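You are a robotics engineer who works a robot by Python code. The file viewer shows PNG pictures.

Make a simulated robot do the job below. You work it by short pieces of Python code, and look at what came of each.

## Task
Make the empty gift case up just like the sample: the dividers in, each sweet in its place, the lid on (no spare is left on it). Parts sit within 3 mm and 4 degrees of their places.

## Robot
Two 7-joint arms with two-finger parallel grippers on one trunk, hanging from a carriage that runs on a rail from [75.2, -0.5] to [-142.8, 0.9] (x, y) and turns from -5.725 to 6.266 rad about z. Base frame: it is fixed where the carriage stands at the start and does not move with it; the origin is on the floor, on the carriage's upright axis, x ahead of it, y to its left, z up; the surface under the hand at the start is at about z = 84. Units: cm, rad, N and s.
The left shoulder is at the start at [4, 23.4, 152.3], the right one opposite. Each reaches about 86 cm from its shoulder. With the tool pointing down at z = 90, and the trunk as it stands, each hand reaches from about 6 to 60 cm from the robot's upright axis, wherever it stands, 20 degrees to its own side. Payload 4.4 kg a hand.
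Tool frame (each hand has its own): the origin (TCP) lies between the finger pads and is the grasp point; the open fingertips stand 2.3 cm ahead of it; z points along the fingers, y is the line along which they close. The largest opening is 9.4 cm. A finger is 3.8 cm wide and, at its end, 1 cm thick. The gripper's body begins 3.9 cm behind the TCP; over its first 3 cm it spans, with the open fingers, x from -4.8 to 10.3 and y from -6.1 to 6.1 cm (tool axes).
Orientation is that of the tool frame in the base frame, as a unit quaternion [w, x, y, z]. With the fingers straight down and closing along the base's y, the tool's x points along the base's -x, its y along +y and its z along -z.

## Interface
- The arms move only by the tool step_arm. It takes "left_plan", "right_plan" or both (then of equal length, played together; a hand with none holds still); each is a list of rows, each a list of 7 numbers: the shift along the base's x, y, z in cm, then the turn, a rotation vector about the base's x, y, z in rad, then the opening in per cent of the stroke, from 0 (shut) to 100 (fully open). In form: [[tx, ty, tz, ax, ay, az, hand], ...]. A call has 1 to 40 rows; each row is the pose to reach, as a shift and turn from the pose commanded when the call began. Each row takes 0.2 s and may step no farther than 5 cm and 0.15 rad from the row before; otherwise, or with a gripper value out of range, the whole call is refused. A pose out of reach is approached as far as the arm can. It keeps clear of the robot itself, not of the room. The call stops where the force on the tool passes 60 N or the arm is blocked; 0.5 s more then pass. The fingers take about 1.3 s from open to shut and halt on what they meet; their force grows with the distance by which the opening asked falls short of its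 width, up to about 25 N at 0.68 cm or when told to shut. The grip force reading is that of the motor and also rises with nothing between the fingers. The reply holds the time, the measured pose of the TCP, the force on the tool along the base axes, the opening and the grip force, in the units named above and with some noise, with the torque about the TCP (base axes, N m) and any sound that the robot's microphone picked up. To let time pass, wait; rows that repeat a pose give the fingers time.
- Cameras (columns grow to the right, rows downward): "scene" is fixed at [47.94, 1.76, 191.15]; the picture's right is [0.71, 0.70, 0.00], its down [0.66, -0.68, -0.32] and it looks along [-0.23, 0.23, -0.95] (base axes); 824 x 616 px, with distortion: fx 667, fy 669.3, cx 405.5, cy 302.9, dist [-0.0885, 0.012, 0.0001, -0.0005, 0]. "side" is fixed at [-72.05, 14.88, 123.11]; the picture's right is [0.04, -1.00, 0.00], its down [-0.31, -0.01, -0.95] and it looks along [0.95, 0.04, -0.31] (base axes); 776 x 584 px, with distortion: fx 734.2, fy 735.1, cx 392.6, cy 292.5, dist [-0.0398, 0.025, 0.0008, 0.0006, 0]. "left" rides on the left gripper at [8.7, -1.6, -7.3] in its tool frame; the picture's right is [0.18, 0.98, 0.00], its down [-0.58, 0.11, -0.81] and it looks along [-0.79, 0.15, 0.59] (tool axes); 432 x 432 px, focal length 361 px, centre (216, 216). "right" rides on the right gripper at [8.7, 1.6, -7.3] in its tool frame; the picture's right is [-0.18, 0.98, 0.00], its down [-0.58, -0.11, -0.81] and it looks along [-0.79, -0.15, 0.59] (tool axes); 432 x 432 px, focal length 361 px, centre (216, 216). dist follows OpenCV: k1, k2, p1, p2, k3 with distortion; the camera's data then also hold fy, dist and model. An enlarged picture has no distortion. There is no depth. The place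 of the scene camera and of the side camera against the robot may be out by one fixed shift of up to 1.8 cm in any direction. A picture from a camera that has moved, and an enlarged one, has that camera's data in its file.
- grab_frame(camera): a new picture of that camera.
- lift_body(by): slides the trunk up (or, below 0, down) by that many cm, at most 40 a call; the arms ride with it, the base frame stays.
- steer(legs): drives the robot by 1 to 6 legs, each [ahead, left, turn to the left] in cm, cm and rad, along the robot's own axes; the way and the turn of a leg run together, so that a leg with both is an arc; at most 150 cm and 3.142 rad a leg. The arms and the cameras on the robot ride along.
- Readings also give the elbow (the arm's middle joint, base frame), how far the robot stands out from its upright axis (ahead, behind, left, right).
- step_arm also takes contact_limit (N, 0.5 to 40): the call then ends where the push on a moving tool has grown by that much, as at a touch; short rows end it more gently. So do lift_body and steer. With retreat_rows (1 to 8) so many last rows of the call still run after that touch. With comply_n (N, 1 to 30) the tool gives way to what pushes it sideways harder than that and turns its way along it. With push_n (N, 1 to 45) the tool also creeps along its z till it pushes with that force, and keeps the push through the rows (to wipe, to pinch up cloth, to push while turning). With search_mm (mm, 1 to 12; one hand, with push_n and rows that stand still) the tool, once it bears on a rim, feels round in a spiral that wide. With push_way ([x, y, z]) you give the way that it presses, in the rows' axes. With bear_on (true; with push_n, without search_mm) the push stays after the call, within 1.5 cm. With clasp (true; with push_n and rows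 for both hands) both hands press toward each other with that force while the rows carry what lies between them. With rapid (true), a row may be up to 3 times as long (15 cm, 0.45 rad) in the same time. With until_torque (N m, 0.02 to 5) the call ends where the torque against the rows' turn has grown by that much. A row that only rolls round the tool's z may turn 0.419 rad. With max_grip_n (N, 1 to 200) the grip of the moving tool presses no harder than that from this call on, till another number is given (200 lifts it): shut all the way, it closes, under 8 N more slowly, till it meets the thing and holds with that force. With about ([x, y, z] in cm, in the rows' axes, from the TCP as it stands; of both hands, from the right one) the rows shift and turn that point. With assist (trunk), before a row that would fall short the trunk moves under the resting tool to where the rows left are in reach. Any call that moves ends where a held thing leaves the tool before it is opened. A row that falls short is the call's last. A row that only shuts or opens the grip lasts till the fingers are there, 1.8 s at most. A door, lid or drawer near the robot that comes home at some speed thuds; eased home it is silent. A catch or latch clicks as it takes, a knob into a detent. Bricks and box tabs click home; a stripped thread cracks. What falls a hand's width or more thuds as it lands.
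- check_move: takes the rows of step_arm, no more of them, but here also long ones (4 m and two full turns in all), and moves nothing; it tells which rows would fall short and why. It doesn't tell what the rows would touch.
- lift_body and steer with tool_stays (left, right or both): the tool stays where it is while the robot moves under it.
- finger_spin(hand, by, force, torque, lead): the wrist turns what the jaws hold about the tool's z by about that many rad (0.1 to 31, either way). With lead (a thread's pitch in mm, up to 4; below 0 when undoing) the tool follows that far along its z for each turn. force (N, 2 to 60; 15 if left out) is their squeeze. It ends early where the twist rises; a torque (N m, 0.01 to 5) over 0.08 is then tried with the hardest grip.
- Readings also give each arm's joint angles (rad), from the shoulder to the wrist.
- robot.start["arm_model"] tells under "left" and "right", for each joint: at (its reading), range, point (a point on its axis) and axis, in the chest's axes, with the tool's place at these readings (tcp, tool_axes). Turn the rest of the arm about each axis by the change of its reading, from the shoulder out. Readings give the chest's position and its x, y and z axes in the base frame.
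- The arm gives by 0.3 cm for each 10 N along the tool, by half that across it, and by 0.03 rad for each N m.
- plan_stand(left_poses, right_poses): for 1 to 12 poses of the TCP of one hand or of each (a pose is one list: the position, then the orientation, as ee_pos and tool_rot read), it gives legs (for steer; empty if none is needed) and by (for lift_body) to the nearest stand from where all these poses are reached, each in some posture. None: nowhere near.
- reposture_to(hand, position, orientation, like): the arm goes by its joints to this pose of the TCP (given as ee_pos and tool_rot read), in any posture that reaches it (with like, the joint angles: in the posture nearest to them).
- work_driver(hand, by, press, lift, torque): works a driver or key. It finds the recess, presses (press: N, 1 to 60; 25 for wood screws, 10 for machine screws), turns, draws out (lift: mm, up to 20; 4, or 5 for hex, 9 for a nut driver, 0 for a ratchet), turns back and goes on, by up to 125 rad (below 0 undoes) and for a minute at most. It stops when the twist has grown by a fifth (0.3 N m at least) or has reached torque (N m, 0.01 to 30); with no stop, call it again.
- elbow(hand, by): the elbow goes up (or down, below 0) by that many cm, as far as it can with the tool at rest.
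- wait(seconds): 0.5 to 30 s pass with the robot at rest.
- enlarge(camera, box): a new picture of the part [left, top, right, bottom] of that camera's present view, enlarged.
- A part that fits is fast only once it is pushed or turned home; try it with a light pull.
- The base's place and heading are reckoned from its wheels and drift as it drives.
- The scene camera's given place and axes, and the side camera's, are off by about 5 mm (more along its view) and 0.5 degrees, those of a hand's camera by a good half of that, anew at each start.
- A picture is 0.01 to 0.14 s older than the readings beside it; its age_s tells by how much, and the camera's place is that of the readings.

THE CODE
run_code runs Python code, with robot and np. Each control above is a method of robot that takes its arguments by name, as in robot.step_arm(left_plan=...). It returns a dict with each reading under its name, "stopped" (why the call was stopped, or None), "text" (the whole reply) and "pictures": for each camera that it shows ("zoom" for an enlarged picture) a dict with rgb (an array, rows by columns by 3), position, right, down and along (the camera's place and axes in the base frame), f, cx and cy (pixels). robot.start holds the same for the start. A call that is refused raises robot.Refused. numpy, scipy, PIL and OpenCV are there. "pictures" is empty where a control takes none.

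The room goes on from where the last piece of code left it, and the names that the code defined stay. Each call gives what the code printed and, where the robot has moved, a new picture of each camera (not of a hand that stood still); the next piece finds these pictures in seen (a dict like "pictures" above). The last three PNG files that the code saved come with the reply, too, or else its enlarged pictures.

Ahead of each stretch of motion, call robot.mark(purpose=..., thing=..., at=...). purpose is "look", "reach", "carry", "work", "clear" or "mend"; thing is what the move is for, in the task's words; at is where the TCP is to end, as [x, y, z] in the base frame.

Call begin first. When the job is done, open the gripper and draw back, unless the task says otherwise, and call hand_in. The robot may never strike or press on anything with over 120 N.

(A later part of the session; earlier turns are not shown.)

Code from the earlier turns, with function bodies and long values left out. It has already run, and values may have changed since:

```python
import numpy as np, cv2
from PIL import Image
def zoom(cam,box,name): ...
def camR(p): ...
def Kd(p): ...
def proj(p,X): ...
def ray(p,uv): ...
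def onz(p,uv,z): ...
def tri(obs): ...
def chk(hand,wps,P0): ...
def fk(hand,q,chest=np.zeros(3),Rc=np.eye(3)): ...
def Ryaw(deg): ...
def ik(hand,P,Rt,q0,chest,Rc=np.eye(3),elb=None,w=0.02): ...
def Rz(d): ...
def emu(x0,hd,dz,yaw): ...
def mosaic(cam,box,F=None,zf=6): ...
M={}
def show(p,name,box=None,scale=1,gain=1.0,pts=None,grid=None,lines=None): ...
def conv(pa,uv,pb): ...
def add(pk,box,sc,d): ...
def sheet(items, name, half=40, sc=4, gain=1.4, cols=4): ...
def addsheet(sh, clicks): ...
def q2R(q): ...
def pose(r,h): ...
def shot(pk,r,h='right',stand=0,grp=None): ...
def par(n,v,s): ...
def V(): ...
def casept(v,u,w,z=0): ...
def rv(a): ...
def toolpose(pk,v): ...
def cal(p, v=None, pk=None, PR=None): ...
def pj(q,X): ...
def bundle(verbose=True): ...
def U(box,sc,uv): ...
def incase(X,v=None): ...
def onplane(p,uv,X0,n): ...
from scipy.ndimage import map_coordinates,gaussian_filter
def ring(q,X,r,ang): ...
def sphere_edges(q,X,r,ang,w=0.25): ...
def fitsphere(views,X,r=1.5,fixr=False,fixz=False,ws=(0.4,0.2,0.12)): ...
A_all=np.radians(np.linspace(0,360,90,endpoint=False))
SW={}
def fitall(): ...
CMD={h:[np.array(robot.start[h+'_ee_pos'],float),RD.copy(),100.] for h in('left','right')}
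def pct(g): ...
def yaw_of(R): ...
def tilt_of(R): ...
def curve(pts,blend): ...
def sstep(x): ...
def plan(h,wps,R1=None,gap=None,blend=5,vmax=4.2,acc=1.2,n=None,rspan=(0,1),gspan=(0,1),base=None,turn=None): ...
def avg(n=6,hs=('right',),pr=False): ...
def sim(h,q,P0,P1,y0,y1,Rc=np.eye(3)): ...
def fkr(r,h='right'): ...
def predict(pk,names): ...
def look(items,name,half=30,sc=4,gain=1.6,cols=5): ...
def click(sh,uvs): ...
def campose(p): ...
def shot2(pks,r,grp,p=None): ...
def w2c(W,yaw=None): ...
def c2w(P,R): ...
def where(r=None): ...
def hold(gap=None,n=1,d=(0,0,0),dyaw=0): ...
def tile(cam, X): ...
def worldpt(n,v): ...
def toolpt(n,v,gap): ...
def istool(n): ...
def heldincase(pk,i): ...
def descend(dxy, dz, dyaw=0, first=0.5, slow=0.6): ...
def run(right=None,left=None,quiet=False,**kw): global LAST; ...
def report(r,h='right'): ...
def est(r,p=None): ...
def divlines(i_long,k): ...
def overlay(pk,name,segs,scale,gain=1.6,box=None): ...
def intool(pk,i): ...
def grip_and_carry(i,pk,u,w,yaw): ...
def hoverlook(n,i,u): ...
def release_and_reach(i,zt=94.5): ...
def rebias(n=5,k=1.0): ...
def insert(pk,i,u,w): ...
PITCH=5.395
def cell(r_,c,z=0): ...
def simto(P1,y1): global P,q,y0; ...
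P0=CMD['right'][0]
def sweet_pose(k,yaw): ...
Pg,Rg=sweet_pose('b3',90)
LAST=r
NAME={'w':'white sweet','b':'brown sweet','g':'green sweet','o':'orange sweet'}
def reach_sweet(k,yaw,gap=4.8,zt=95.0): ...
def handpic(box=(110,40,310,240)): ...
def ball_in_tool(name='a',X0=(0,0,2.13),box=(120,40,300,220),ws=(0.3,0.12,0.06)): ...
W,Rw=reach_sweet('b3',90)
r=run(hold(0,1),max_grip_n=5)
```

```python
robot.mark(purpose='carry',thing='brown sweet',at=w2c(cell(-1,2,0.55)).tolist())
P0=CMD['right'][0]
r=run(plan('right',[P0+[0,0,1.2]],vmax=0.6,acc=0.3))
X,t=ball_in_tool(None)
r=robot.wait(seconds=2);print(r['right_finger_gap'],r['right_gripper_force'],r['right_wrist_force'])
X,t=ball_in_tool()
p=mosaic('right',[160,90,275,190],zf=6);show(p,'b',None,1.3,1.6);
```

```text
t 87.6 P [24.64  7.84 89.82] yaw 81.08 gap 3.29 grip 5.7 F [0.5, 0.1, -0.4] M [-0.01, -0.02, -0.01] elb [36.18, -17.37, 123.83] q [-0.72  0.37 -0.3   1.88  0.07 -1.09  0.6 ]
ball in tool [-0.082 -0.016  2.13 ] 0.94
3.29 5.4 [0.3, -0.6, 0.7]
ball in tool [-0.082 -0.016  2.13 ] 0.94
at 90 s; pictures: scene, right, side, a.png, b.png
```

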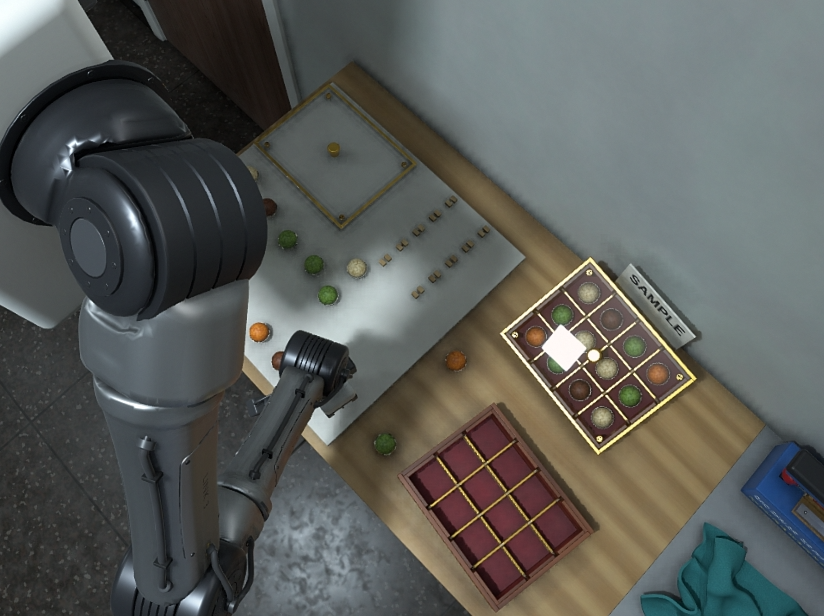

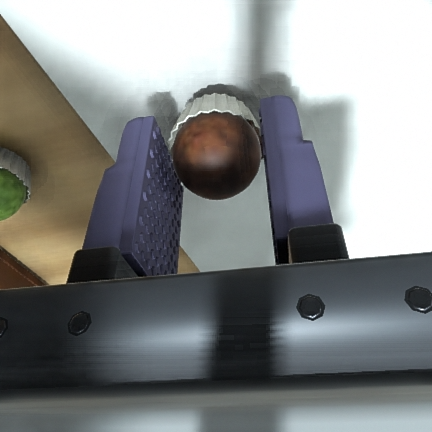

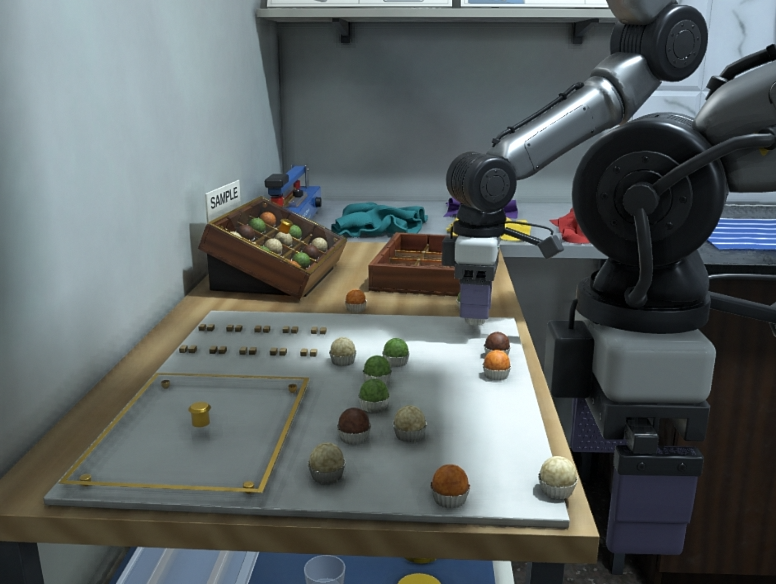

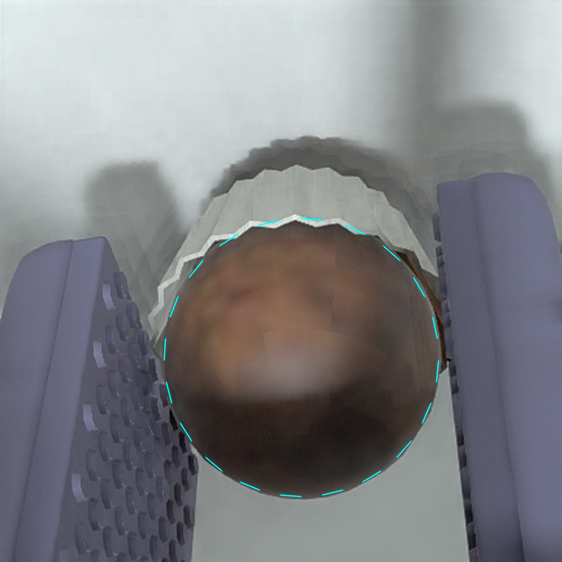

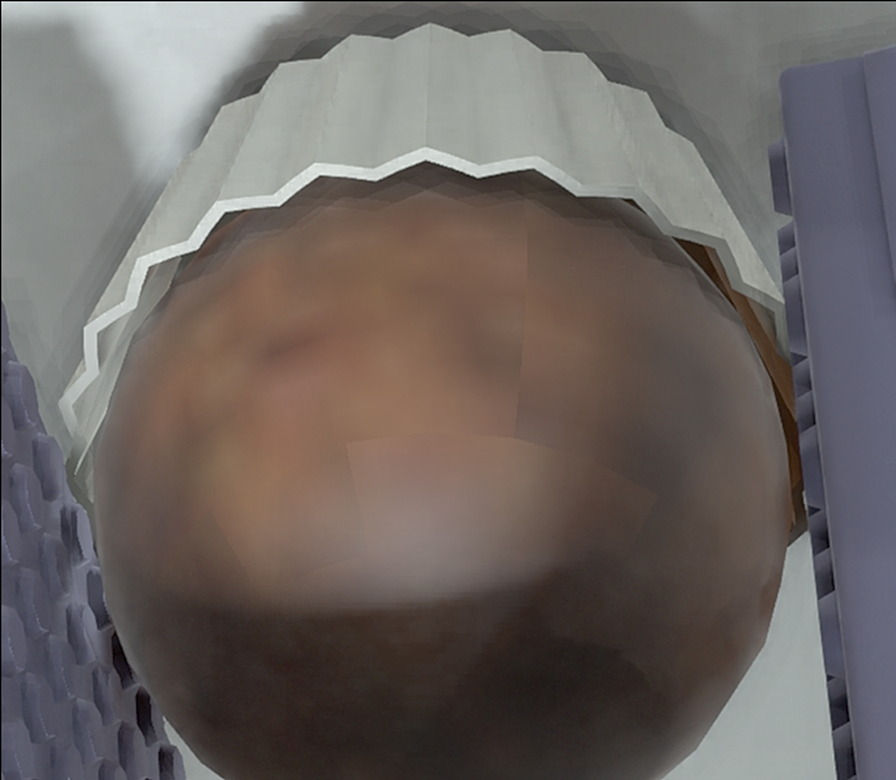

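```python
def carry_sweet(k,r_,c,yaw,bx,zrel=0.52,zt=95.5,inw=(0,0)):
    v=V();yw=v['case'][2]+yaw
    Pp,Rp=w2c(casept(v,(c-1.5)*PITCH+inw[0],r_*PITCH+inw[1],zrel)-Ryaw(yw)@[bx,0,0],yw);P0=CMD['right'][0]
    robot.mark(purpose='carry',thing=NAME[k[0]],at=Pp.tolist())
    wps=[[P0[0],P0[1],zt],[Pp[0],Pp[1],zt+0.3],Pp];bl=[(4,5),(6,3)];L=curve([P0]+wps,bl)[1][-1]
    rows=plan('right',wps,Rp,blend=bl,vmax=4.0,acc=0.65,rspan=(3/L,1-3/L))
    r=run(rows);assert not r['stopped']
    W,Rw=where();print('tcp in case',incase(W),'ball error',(incase(W+Rw@[bx,0,2.13])[:2]-[(c-1.5)*PITCH,r_*PITCH]));return W,Rw
W,Rw=carry_sweet('b3',-1,2,90,-0.08)
X,t=ball_in_tool(None)
def gridsegs(off=0.0):
    v=V();z=-1.85;S=[]
    for k in(-.5,.5):
        for s in(-.15,.15): S.append((casept(v,-10.8,k*PITCH+s,z),casept(v,10.8,k*PITCH+s,z)))
    for k in(-1,0,1):
        for s in(-.15,.15): S.append((casept(v,k*PITCH+s,-8.1,z),casept(v,k*PITCH+s,8.1,z)))
    d=v['cdim'];C=[casept(v,a*d[2],b*d[3]) for a,b in[(-1,-1),(1,-1),(1,1),(-1,1)]]
    return S+[(C[i],C[(i+1)%4]) for i in range(4)]
def handoverlay(W,Rw,name='a',box=(70,0,370,300),scale=2):
    t=handpic(box);q=cal(t,PR=(W,Rw));L=[]
    for a,b in gridsegs():
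        for s in np.arange(0,1,0.025):
            p1,p2=a+(b-a)*s,a+(b-a)*(s+0.01)
            if (p1-q['position'])@q['along']>2: L.append((pj(q,p1),pj(q,p2)))
    show(t,name,None,scale,1.5,lines=L)
handoverlay(W,Rw)
```

```text
t 93.3 P [56.43  7.7  89.16] yaw 81.24 gap 3.29 grip 5.2 F [0.5, -0.8, -0.1] M [0.02, 0.02, 0.01] elb [52.16, -9.9, 132.57] q [-0.74  0.88 -0.1   1.4   0.96 -0.64  0.05]
world [56.438  7.627 89.194] yaw 81.16 tilt [0.04 0.05] | est-cmd [ 0.02  0.11 -0.03] [ 0.05 -0.04 -0.08] | spread [array([ 0.01,  0.05, -0.03]), array([-0.07,  0.  , -0.02]), array([ 0.06, -0.06,  0.05])]
tcp in case [ 2.706 -5.366  0.494] ball error [0.01  0.111]
ball in tool [-0.081 -0.014  2.13 ] 0.84
at 93 s; pictures: scene, right, side, a.png
```

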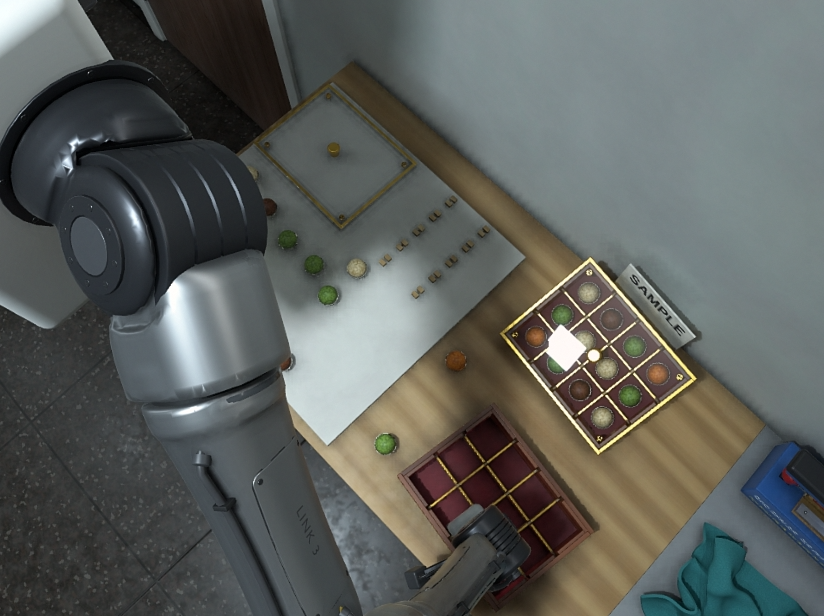

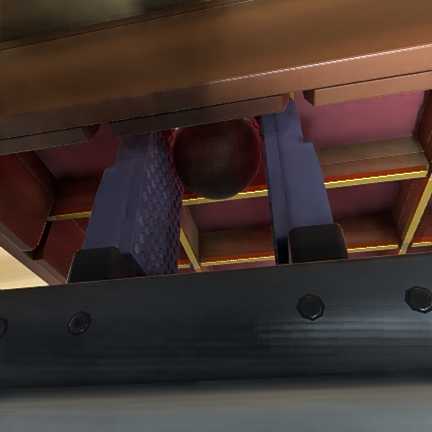

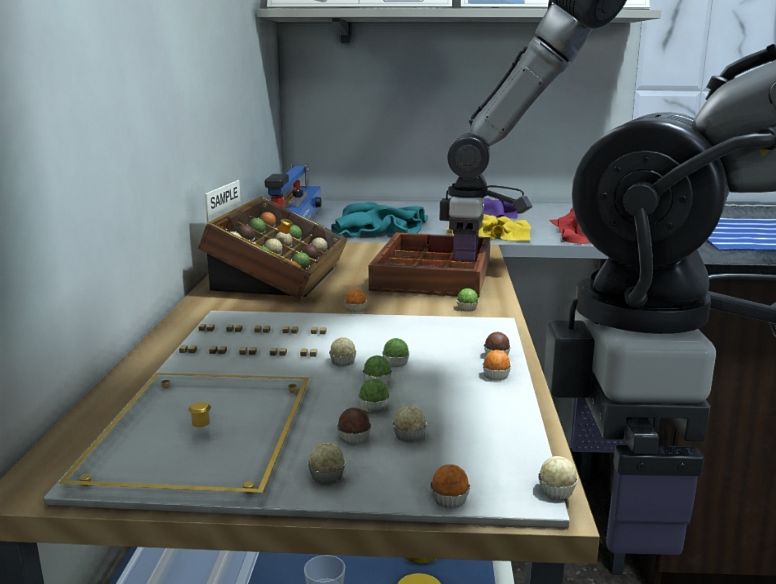

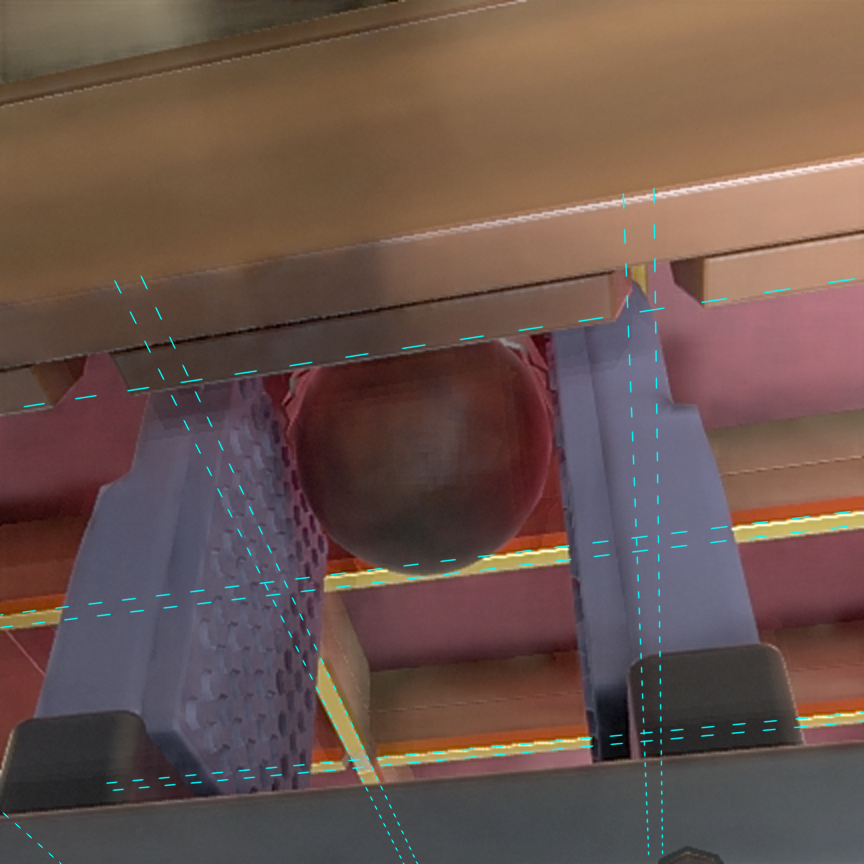

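```python
robot.mark(purpose='clear',thing='brown sweet',at=CMD['right'][0].tolist())
r=run(hold(3.65,1))
X,t=ball_in_tool('a',X0=(-0.08,0,2.13+0.55),ws=(0.3,0.12,0.06))
```

```text
t 94.0 P [56.41  7.5  89.07] yaw 81.24 gap 3.68 grip 0.0 F [0.0, -0.6, -0.4] M [-0.01, -0.01, 0.05] elb [52.07, -10.31, 132.33] q [-0.75  0.88 -0.1   1.4   0.96 -0.64  0.05]
ball in tool [-0.02   0.001  2.68 ] 0.92
at 94 s; pictures: scene, right, side, a.png
```

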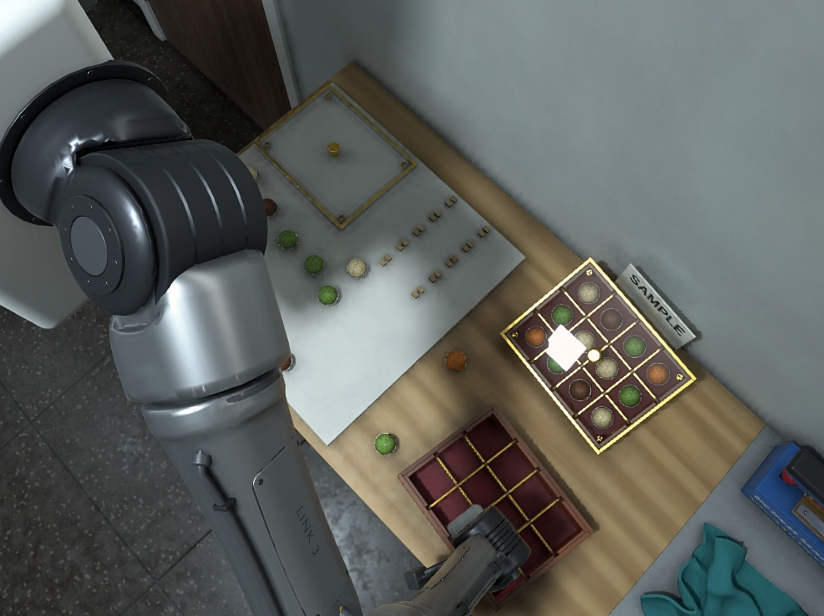

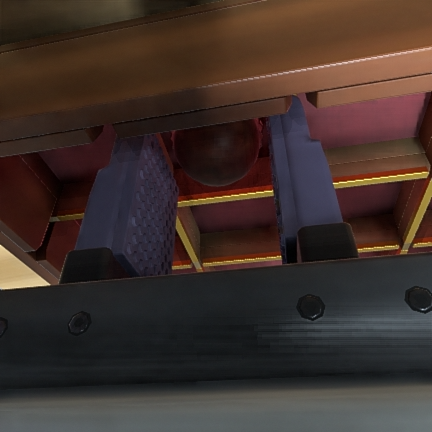

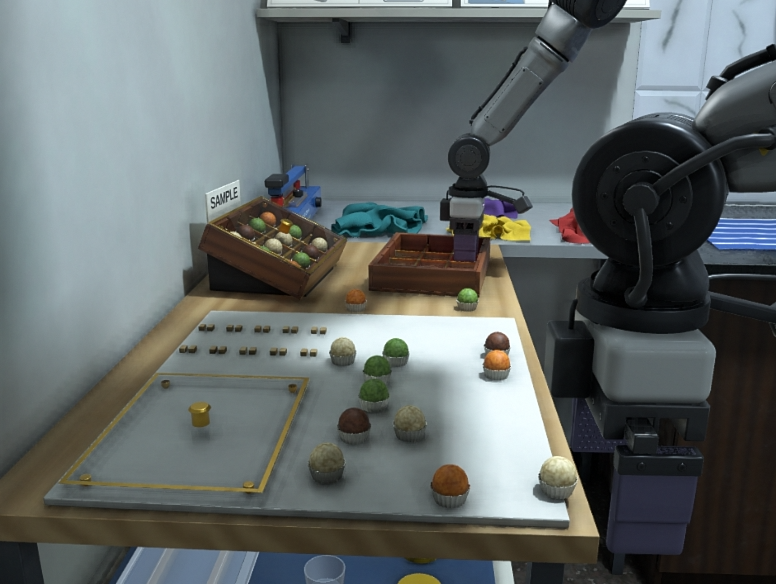

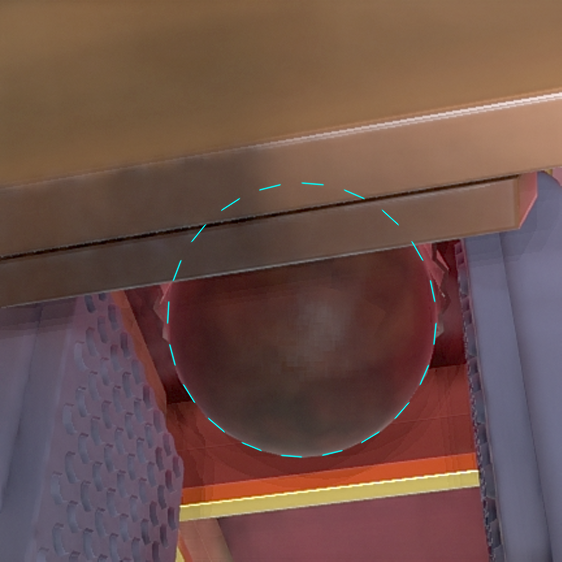

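```python
W,Rw=reach_sweet('b2',90)
print('expected',Rw.T@(SW['b2']-W))
X,t=ball_in_tool()
def check_cells(cells,name='c',pic=None):
    v=V();tl=[];out={}
    for r_,c in cells:
        X0=cell(r_,c,-v['cdim'][4]+1.66)
        p=pic or tile('scene',X0);q=cal(p)
        X,rr,ok=fitsphere([(q,A_all)],X0,1.56,fixr=True,fixz=True,ws=(0.3,0.1,0.06))
        # the cup's white rim gives a second reading
        Xr=cell(r_,c,-v['cdim'][4]+1.47);ang=np.linspace(0,2*np.pi,120,endpoint=False)
        wh=gaussian_filter(q['rgb'].min(-1).astype(float)[max(0,int(pj(q,Xr)[1])-120):int(pj(q,Xr)[1])+120,max(0,int(pj(q,Xr)[0])-120):int(pj(q,Xr)[0])+120],1.0)
        o=np.maximum(0,pj(q,Xr).astype(int)-120);best=None
        for du in np.arange(-.45,.46,.02):
            for dw in np.arange(-.45,.46,.02):
                C=Xr+Rz(v['case'][2])@[du,dw,0];s=0
                for rad,wt in((1.69,1),(1.87,-1)):
                    uv=pj(q,C+rad*np.c_[np.cos(ang),np.sin(ang),0*ang])-o;s+=wt*map_coordinates(wh,[uv[:,1],uv[:,0]],order=1).clip(0,150).mean()
                if best is None or s>best[0]: best=(s,du,dw)
        e=incase(X)[:2]-[(c-1.5)*PITCH,r_*PITCH];out[(r_,c)]=e
        print((r_,c),'ball off',e.round(2),'fit',round(ok,2),'rim off',np.round(best[1:],2))
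        R_=pj(q,Xr+1.76*np.c_[np.cos(ang[::3]),np.sin(ang[::3]),0*ang[::3]]);uv=pj(q,X0)
        tl.append(show(q,None,[round(uv[0])-100,round(uv[1])-100,round(uv[0])+100,round(uv[1])+100],1.5,1.5,lines=list(zip(R_[::2],R_[1::2]))))
    n=min(4,len(tl))
    while len(tl)%n: tl.append(0*tl[0])
    Image.fromarray(np.vstack([np.hstack(tl[i:i+n]) for i in range(0,len(tl),n)])).save(name+'.png');return out
check_cells([(-1,2)]);
```

```text
t 97.7 P [15.42  5.55 88.55] yaw 81.08 gap 4.76 grip 0.1 F [0.4, 1.1, 0.1] M [0.0, 0.0, 0.01] elb [28.54, -18.51, 122.86] q [-0.72  0.18 -0.4   1.81 -0.16 -1.09  0.65]
world [15.505  5.48  88.636] yaw 81.14 tilt [0.23 0.1 ] | est-cmd [ 0.16 -0.02 -0.07] [ 0.1  -0.23 -0.1 ] | spread [array([-0.07,  0.06, -0.09]), array([-0.05,  0.  , -0.01]), array([ 0.11, -0.06,  0.09])]
expected [0.009 0.173 2.086]
ball in tool [-0.07   0.185  2.13 ] 1.0
(-1, 2) ball off [ 0.07 -0.03] fit 0.72 rim off [ 0.03 -0.11]
at 98 s; pictures: scene, right, side, a.png, c.png
```

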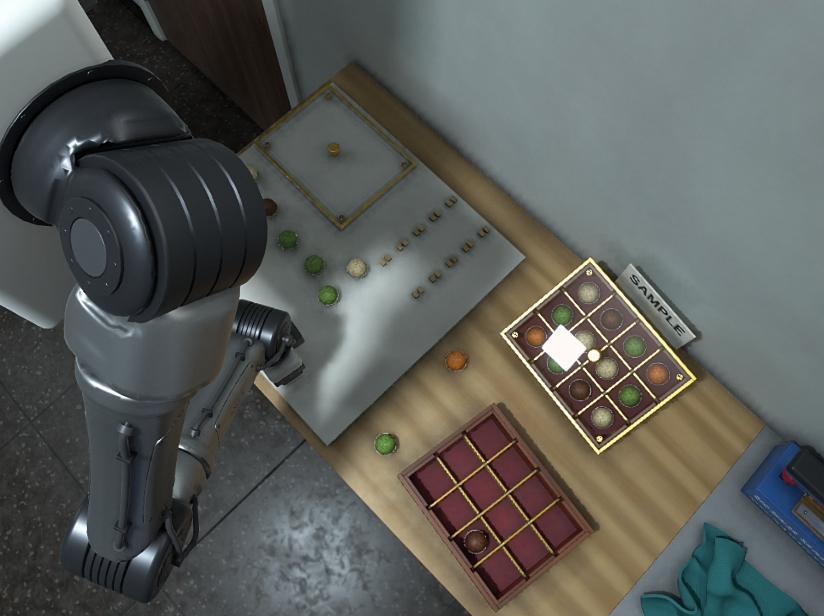

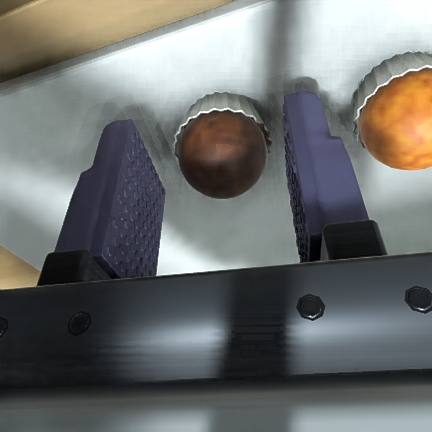

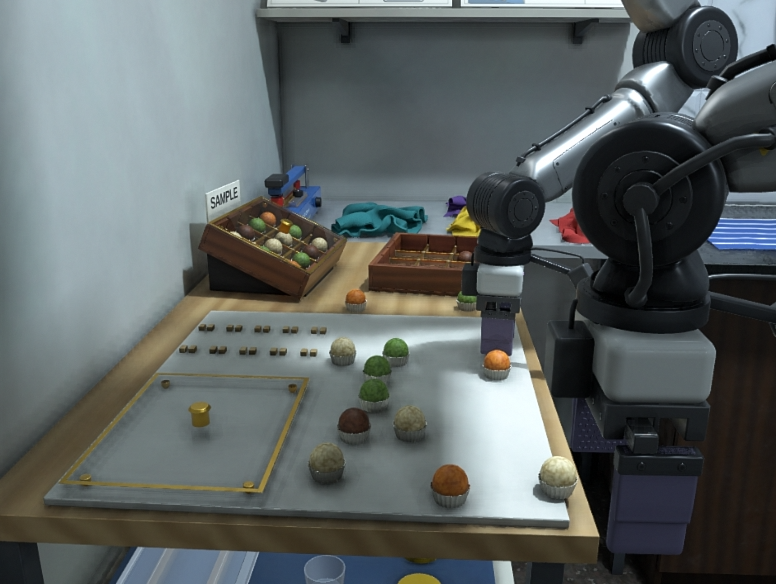

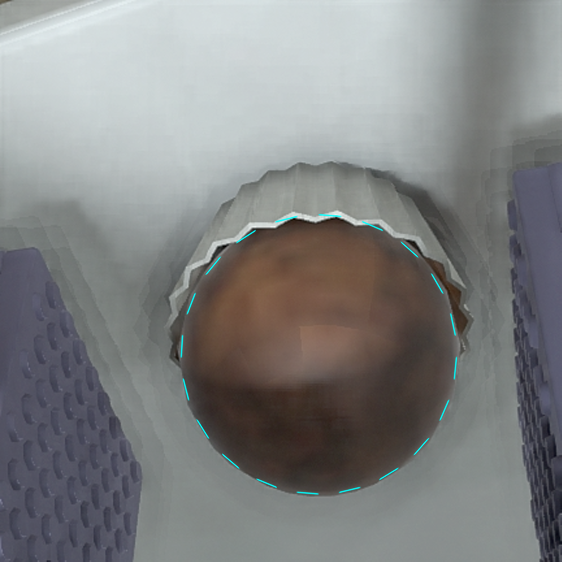

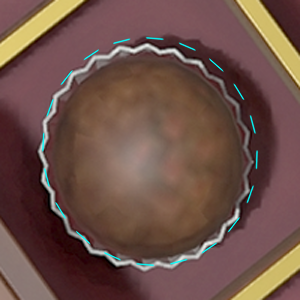

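```python
def ballz(k): return 86.58 if k not in('o3','g4') else 85.66
def grip_sweet(k,X):
    assert abs(X[1])<0.45 and abs(X[0])<0.5
    robot.mark(purpose='reach',thing=NAME[k[0]],at=CMD['right'][0].tolist())
    r=run(hold(0,1),max_grip_n=5)
    W,Rw=where();zt=0.5*(W[2]+c2w(*CMD['right'][:2])[0][2]-0.05)-ballz(k)
    Xb,t=ball_in_tool(None,X0=(0,0,zt))
    assert 3.0<r['right_finger_gap']<3.5 and r['right_gripper_force']>3
    return Xb
def release(k,gap=3.65):
    robot.mark(purpose='clear',thing=NAME[k[0]],at=CMD['right'][0].tolist())
    r=run(hold(gap,1));assert not r['stopped']
def arrive(k,yaw):
    W,Rw=reach_sweet(k,yaw);print('expected',Rw.T@(SW[k]-W))
    X,t=ball_in_tool(X0=(0,0,W[2]-ballz(k)));return X
def place(k,r_,c,yaw,X):
    Xb=grip_sweet(k,X)
    W,Rw=carry_sweet(k,r_,c,yaw,Xb[0])
    X2,t=ball_in_tool(None,X0=Xb,ws=(0.15,0.06));e=incase(W+Rw@X2)[:2]-[(c-1.5)*PITCH,r_*PITCH]
    assert np.linalg.norm(X2-Xb)<0.15 and np.abs(e).max()<0.22 and LAST['right_finger_gap']>3,(X2,e)
    release(k)
place('b2',1,1,90,X)
X=arrive('w4',90);check_cells([(1,1)]);
```

```text
t 100.4 P [15.41  5.42 88.51] yaw 81.08 gap 3.22 grip 4.2 F [-0.4, 0.5, -0.4] M [-0.01, -0.01, 0.01] elb [28.54, -18.51, 122.86] q [-0.73  0.18 -0.41  1.81 -0.16 -1.09  0.65]
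world [15.486  5.376 88.642] yaw 81.17 tilt [0.17 0.05] | est-cmd [ 0.15 -0.13 -0.07] [ 0.05 -0.17 -0.07] | spread [array([-0.06,  0.03, -0.13]), array([-0.09, -0.06, -0.01]), array([0.15, 0.03, 0.14])]
ball in tool [-0.146 -0.006  2.071] 0.94
t 104.5 P [52.71 18.88 89.02] yaw 81.08 gap 3.21 grip 3.7 F [-1.1, -0.6, 1.4] M [-0.02, 0.07, 0.03] elb [48.55, -5.8, 126.25] q [-0.47  0.74 -0.06  1.41  0.78 -0.94  0.08]
world [52.788 18.868 89.143] yaw 81.15 tilt [0.11 0.1 ] | est-cmd [ 0.07 -0.07 -0.08] [ 0.1  -0.11 -0.08] | spread [array([-0.06, -0.01, -0.12]), array([-0.1 ,  0.08,  0.  ]), array([ 0.15, -0.07,  0.12])]
tcp in case [-2.614  5.188  0.443] ball error [ 0.087 -0.057]
ball in tool [-0.152 -0.006  2.071] 0.9
t 105.3 P [52.75 18.88 89.02] yaw 81.08 gap 3.64 grip 0.2 F [-0.2, -2.0, 3.8] M [-0.03, 0.02, -0.02] elb [48.51, -5.71, 126.08] q [-0.47  0.74 -0.06  1.41  0.78 -0.94  0.08]
t 109.0 P [12.42 25.2  88.69] yaw 81.24 gap 4.82 grip 0.1 F [0.2, 0.5, -0.2] M [0.01, 0.02, -0.04] elb [28.19, -1.65, 115.45] q [-0.22  0.17 -0.52  1.61  0.03 -1.34  0.69]
world [12.453 25.057 88.673] yaw 81.25 tilt [ 0.04 -0.08] | est-cmd [ 0.03 -0.11 -0.04] [-0.08 -0.04  0.02] | spread [array([-0.01,  0.13,  0.02]), array([-0.13, -0.03, -0.05]), array([ 0.14, -0.1 ,  0.03])]
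expected [-0.112  0.045  2.127]
ball in tool [-0.11  -0.046  2.093] 0.94
(1, 1) ball off [ 0.05 -0.02] fit 0.72 rim off [ 0.03 -0.07]
at 109 s; pictures: scene, right, side, a.png, c.png
```

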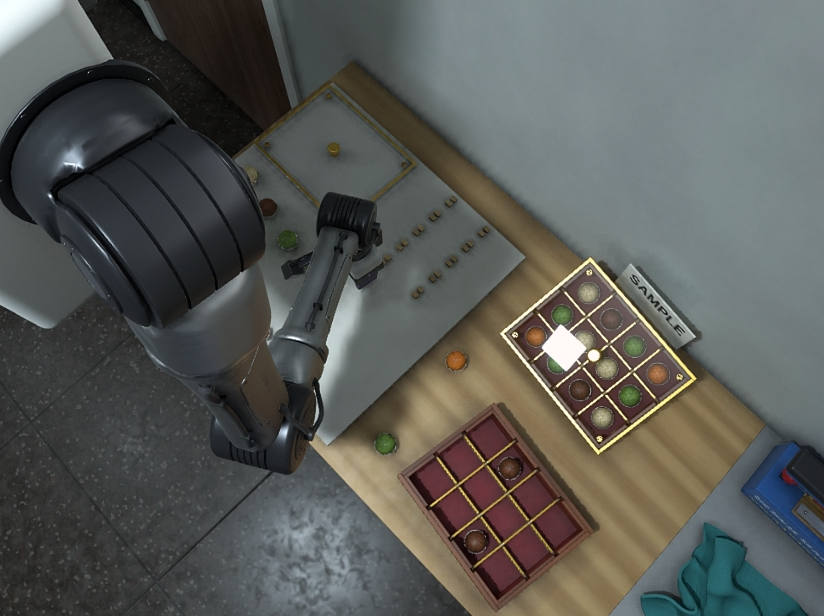

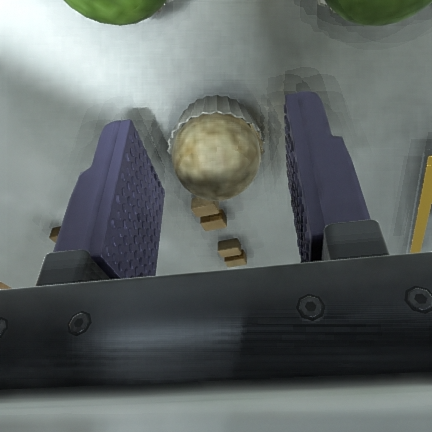

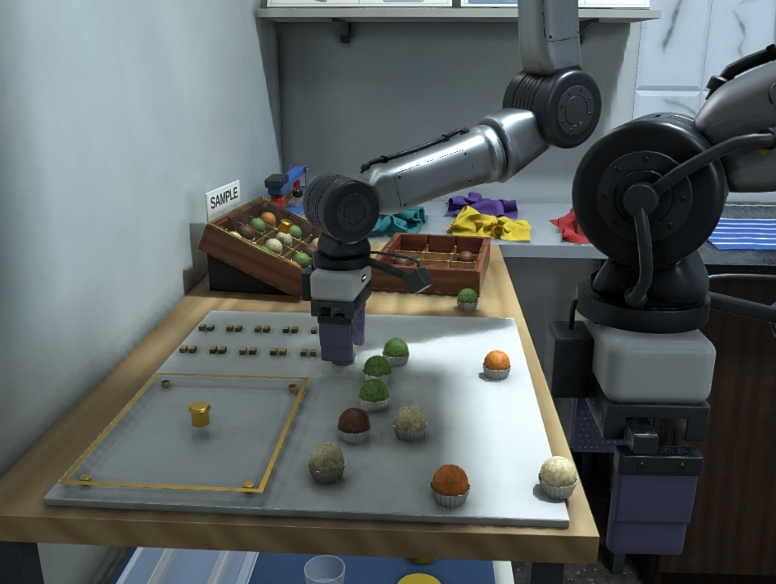

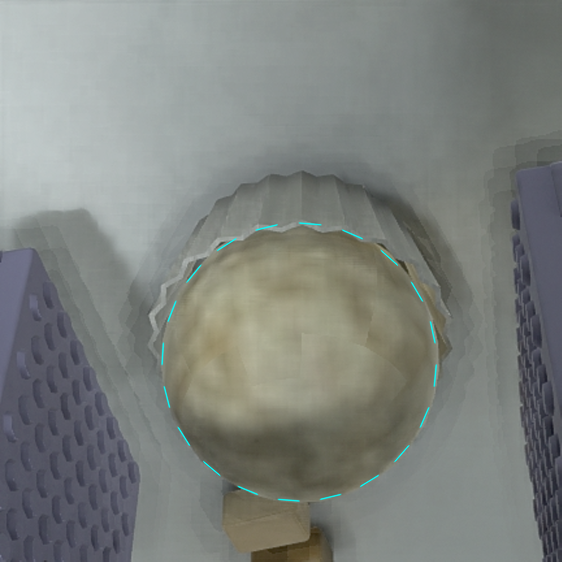

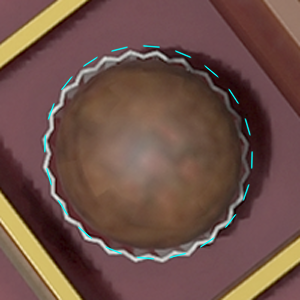

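```python
rebias(6)
carry_sweet.__defaults__=(0.58,95.5,(0,0))
place('w4',0,2,90,X)
X=arrive('w3',90);check_cells([(0,2)]);
```

```text
rebias [ 0.073 -0.052 -0.058]
t 110.7 P [12.43 25.19 88.68] yaw 81.24 gap 3.29 grip 5.4 F [0.1, 0.6, -0.5] M [0.0, -0.02, 0.03] elb [28.19, -1.65, 115.45] q [-0.22  0.17 -0.52  1.61  0.03 -1.34  0.69]
world [12.46  25.051 88.667] yaw 81.25 tilt [ 0.04 -0.08] | est-cmd [-0.04 -0.07  0.01] [-0.08 -0.04  0.02] | spread [array([-0.01,  0.13,  0.01]), array([-0.14, -0.02, -0.04]), array([ 0.14, -0.11,  0.03])]
ball in tool [-0.075 -0.004  2.055] 0.91
t 115.4 P [57.05 12.82 89.22] yaw 81.24 gap 3.29 grip 4.6 F [0.8, 0.7, -0.5] M [-0.01, 0.02, 0.0] elb [51.01, -8.35, 129.63] q [-0.62  0.81 -0.02  1.36  0.94 -0.8  -0.03]
world [57.18  12.78  89.337] yaw 81.21 tilt [ 0.04 -0.08] | est-cmd [-0.06 -0.08  0.06] [-0.08 -0.04 -0.03] | spread [array([-0.11,  0.02, -0.12]), array([-0.  , -0.04,  0.02]), array([0.11, 0.02, 0.1 ])]
tcp in case [ 2.654 -0.16   0.637] ball error [-0.041 -0.088]
ball in tool [-0.078 -0.006  2.055] 0.91
t 115.9 P [57.05 12.83 89.22] yaw 81.24 gap 3.68 grip 0.1 F [-0.3, 0.0, -0.4] M [-0.01, 0.0, 0.0] elb [51.01, -8.35, 129.63] q [-0.62  0.81 -0.02  1.36  0.94 -0.8  -0.03]
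t 120.6 P [-6.1  16.26 88.73] yaw 81.33 gap 4.8 grip 0.0 F [0.3, -0.3, 0.1] M [0.02, -0.01, 0.01] elb [16.31, -4.64, 116.46] q [-0.3  -0.13 -0.74  1.43 -0.31 -1.3   0.94]
world [-6.057 16.123 88.807] yaw 81.29 tilt [-0.14 -0.05] | est-cmd [ 0.04 -0.21  0.1 ] [-0.05  0.14  0.05] | spread [array([-0.02,  0.13, -0.08]), array([-0.03, -0.03, -0.02]), array([ 0.05, -0.11,  0.09])]
expected [-0.201  0.067  2.178]
ball in tool [-0.113  0.054  2.227] 0.93
(0, 2) ball off [ 0.05 -0.05] fit 0.56 rim off [-0.05 -0.11]
at 121 s; pictures: scene, right, side, a.png, c.png
```

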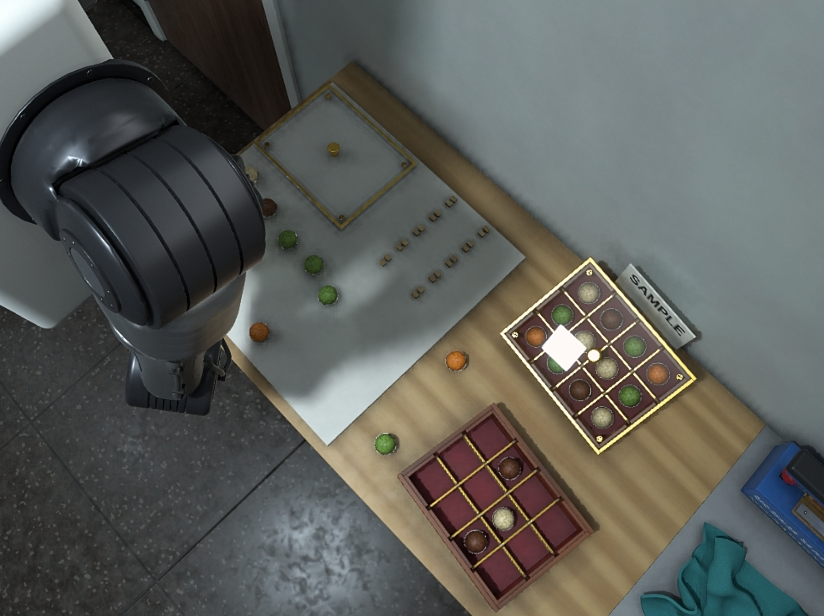

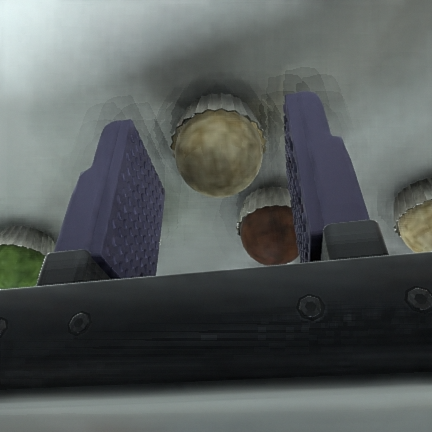

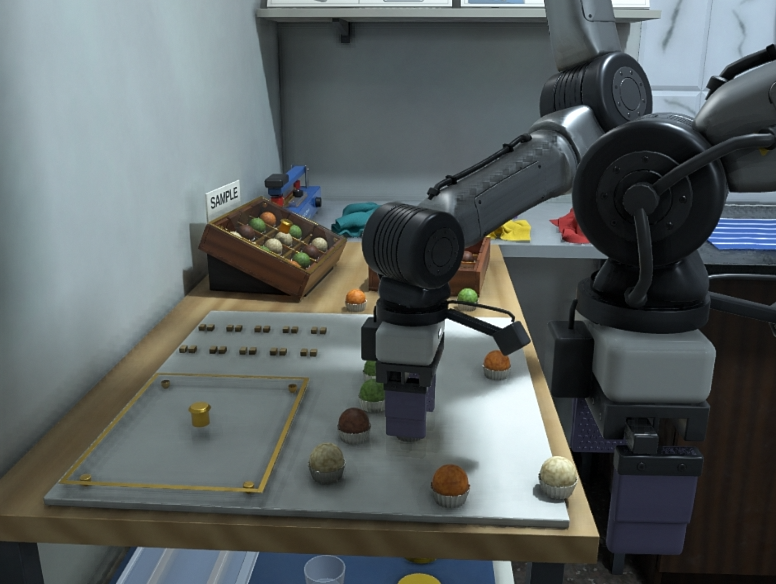

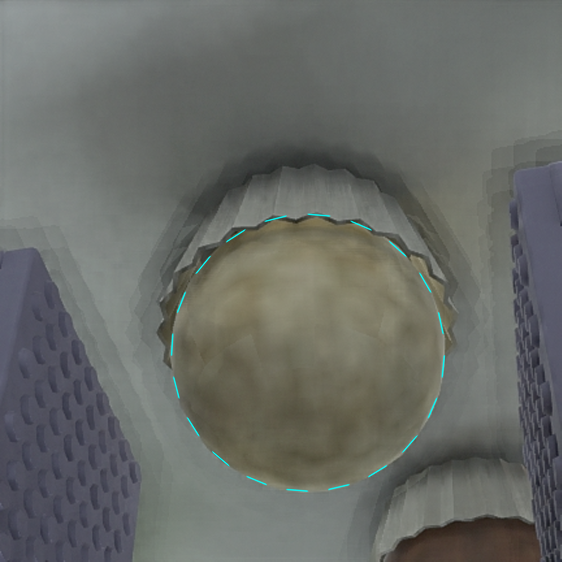

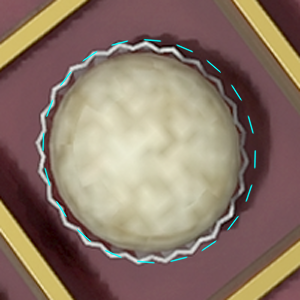

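```python
def sweet_pose(k,yaw):
    X=SW[k].copy();X[2]=ballz(k)
    return w2c(X+[0,0,2.05],V()['case'][2]+yaw)
def grip_sweet(k,X):
    assert abs(X[1])<0.45 and abs(X[0])<0.5
    dz=-(X[2]-2.07) if X[2]>2.15 else 0
    robot.mark(purpose='reach',thing=NAME[k[0]],at=(CMD['right'][0]+[0,0,dz]).tolist())
    r=run((hold(4.4,1,(0,0,dz)) if dz else [])+hold(0,1,(0,0,dz)),max_grip_n=5)
    W,Rw=where();zt=0.5*(W[2]+c2w(*CMD['right'][:2])[0][2])-ballz(k)
    Xb,t=ball_in_tool(None,X0=(0,0,zt))
    assert 3.0<r['right_finger_gap']<3.5 and r['right_gripper_force']>3
    return Xb
CMD['right'][0]=CMD['right'][0]+[0,-0.08,0]
place('w3',0,1,90,X)
X=arrive('g2',90);check_cells([(0,1)]);
```

```text
t 122.2 P [-6.09 16.21 88.6 ] yaw 81.33 gap 3.3 grip 3.8 F [0.1, 0.0, 1.0] M [0.02, -0.03, 0.01] elb [15.82, -4.62, 116.55] q [-0.3  -0.14 -0.74  1.42 -0.31 -1.3   0.94]
world [-6.111 16.111 88.653] yaw 81.30 tilt [-0.16 -0.1 ] | est-cmd [-0.01 -0.14  0.1 ] [-0.1   0.16  0.06] | spread [array([ 0.04,  0.09, -0.05]), array([-0.08,  0.01, -0.05]), array([ 0.04, -0.1 ,  0.11])]
ball in tool [-0.089  0.01   2.023] 0.87
t 127.4 P [51.78 13.82 89.22] yaw 81.33 gap 3.31 grip 3.0 F [0.1, 0.0, -1.2] M [-0.03, -0.01, 0.06] elb [50.88, -8.31, 129.55] q [-0.61  0.83 -0.14  1.5   0.8  -0.8   0.2 ]
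world [51.772 13.687 89.313] yaw 81.28 tilt [-0.22 -0.04] | est-cmd [-0.13  0.02  0.03] [-0.04  0.22  0.05] | spread [array([ 0.03,  0.11, -0.09]), array([-0.15, -0.04, -0.01]), array([ 0.12, -0.07,  0.11])]
tcp in case [-2.829 -0.087  0.613] ball error [-0.14 -0.  ]
ball in tool [-0.084  0.003  2.023] 0.84
t 128.0 P [51.73 13.88 89.35] yaw 81.33 gap 3.63 grip 0.1 F [-0.3, -0.3, 0.6] M [0.02, 0.0, 0.0] elb [50.79, -8.26, 129.73] q [-0.62  0.83 -0.14  1.5   0.8  -0.8   0.21]
t 132.0 P [ 6.93 20.75 88.67] yaw 81.24 gap 4.85 grip 0.1 F [0.6, -0.4, 0.8] M [0.0, 0.0, -0.03] elb [25.43, -3.67, 116.02] q [-0.28  0.1  -0.62  1.61 -0.08 -1.33  0.79]
world [ 6.865 20.654 88.692] yaw 81.28 tilt [ 0.08 -0.14] | est-cmd [0.03 0.19 0.06] [-0.14 -0.08  0.04] | spread [array([ 0.09,  0.09, -0.02]), array([-0.18, -0.08, -0.01]), array([ 0.09, -0.01,  0.04])]
expected [0.188 0.005 2.122]
ball in tool [ 0.184 -0.051  2.112] 0.94
(0, 1) ball off [-0.07  0.04] fit 0.67 rim off [-0.17  0.05]
at 132 s; pictures: scene, right, side, a.png, c.png
```

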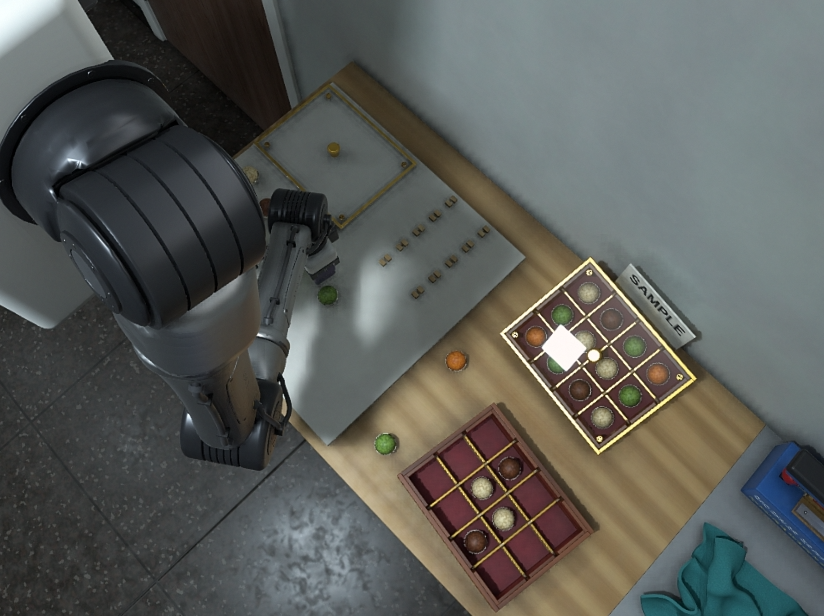

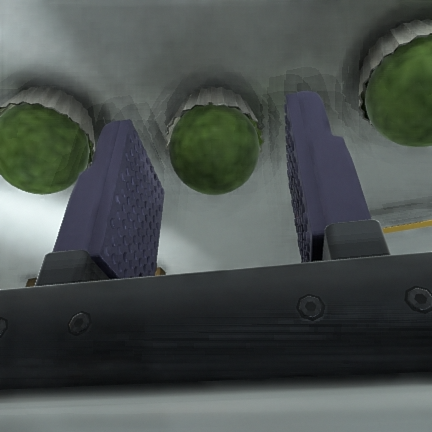

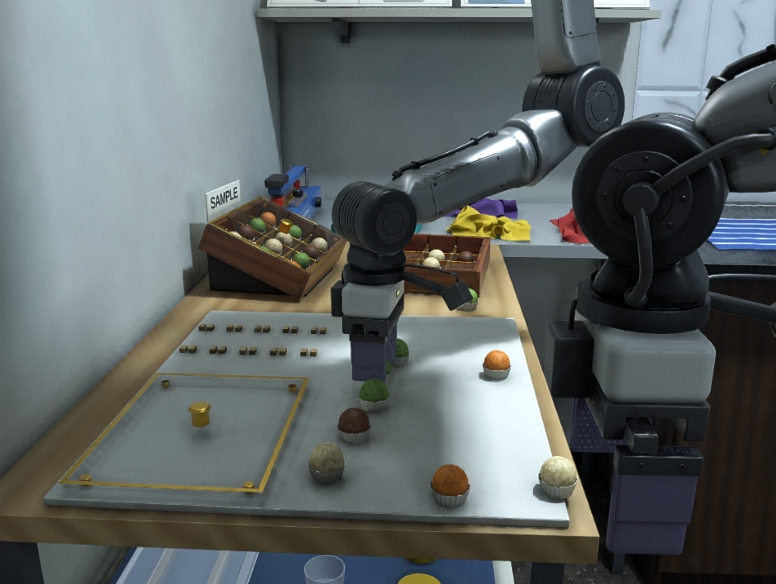

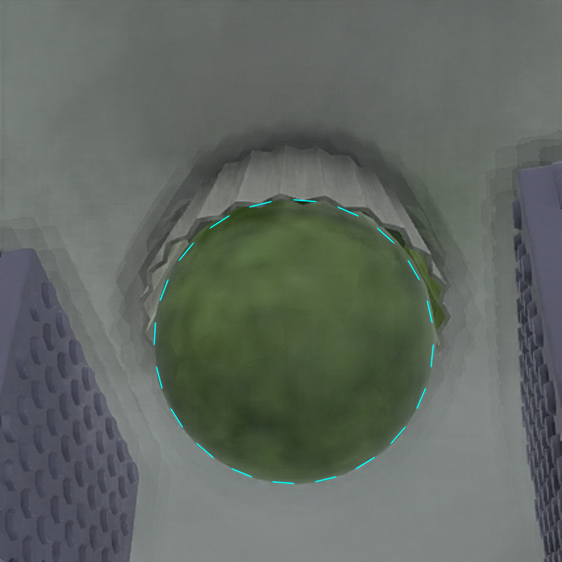

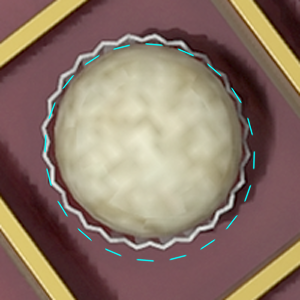

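```python
CMD['right'][0]=CMD['right'][0]+[-0.06,0,0]
def place(k,r_,c,yaw,X):
    Xb=grip_sweet(k,X)
    W,Rw=carry_sweet(k,r_,c,yaw,Xb[0])
    X2,t=ball_in_tool(None,X0=Xb,ws=(0.15,0.06));e=incase(W+Rw@X2)[:2]-[(c-1.5)*PITCH,r_*PITCH]
    assert np.linalg.norm(X2-Xb)<0.15 and np.abs(e).max()<0.35 and LAST['right_finger_gap']>3,(X2,e)
    if np.linalg.norm(e)>0.13:
        d=Rz(V()['case'][2])@np.r_[-0.7*e,0];print('trim',d)
        run(hold(None,1,d),quiet=True);W,Rw=where();print('after trim',incase(W+Rw@X2)[:2]-[(c-1.5)*PITCH,r_*PITCH])
    release(k)
place('g2',1,2,90,X)
X=arrive('g1',90);check_cells([(1,2)]);
```

```text
t 134.0 P [ 6.94 20.74 88.65] yaw 81.24 gap 3.27 grip 6.4 F [0.8, -0.2, -0.2] M [-0.01, 0.03, -0.01] elb [25.43, -3.67, 116.02] q [-0.28  0.1  -0.62  1.61 -0.08 -1.33  0.79]
world [ 6.872 20.647 88.678] yaw 81.28 tilt [ 0.08 -0.14] | est-cmd [0.1  0.18 0.05] [-0.14 -0.08  0.04] | spread [array([ 0.09,  0.08, -0.03]), array([-0.19, -0.07,  0.  ]), array([ 0.1 , -0.01,  0.03])]
ball in tool [ 0.186 -0.019  2.074] 0.84
t 138.9 P [58.1  18.6  89.24] yaw 81.24 gap 3.27 grip 6.6 F [0.5, -0.2, 0.6] M [0.01, -0.01, -0.03] elb [50.66, -3.79, 127.91] q [-0.44  0.83 -0.11  1.27  0.96 -0.86 -0.04]
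world [58.079 18.53  89.247] yaw 81.26 tilt [ 0.04 -0.12] | est-cmd [-0.02  0.08 -0.03] [-0.12 -0.04  0.02] | spread [array([ 0.04,  0.05, -0.01]), array([-0.1 , -0.03,  0.04]), array([ 0.05, -0.01, -0.04])]
tcp in case [2.666 5.661 0.547] ball error [-0.029  0.076]
ball in tool [ 0.205 -0.011  2.074] 0.9
t 139.5 P [58.11 18.6  89.24] yaw 81.24 gap 3.65 grip 0.0 F [0.9, 0.6, 0.1] M [-0.03, 0.01, 0.0] elb [50.66, -3.79, 127.91] q [-0.44  0.83 -0.11  1.27  0.96 -0.86 -0.04]
t 143.9 P [-0.03 20.5  88.85] yaw 81.08 gap 4.85 grip 0.1 F [-0.6, -0.5, -1.3] M [-0.01, 0.0, 0.0] elb [20.73, -2.71, 115.38] q [-0.24 -0.02 -0.69  1.51 -0.18 -1.33  0.87]
world [ 0.101 20.434 88.834] yaw 81.07 tilt [0.01 0.2 ] | est-cmd [-0.12  0.01  0.2 ] [ 0.2  -0.   -0.16] | spread [array([-0.11,  0.06,  0.02]), array([-0.07, -0.03, -0.06]), array([ 0.18, -0.03,  0.04])]
expected [ 0.004 -0.119  2.251]
ball in tool [ 0.072 -0.174  2.254] 0.87
(1, 2) ball off [-0.08 -0.1 ] fit 0.51 rim off [-0.05  0.03]
at 144 s; pictures: scene, right, side, a.png, c.png
```

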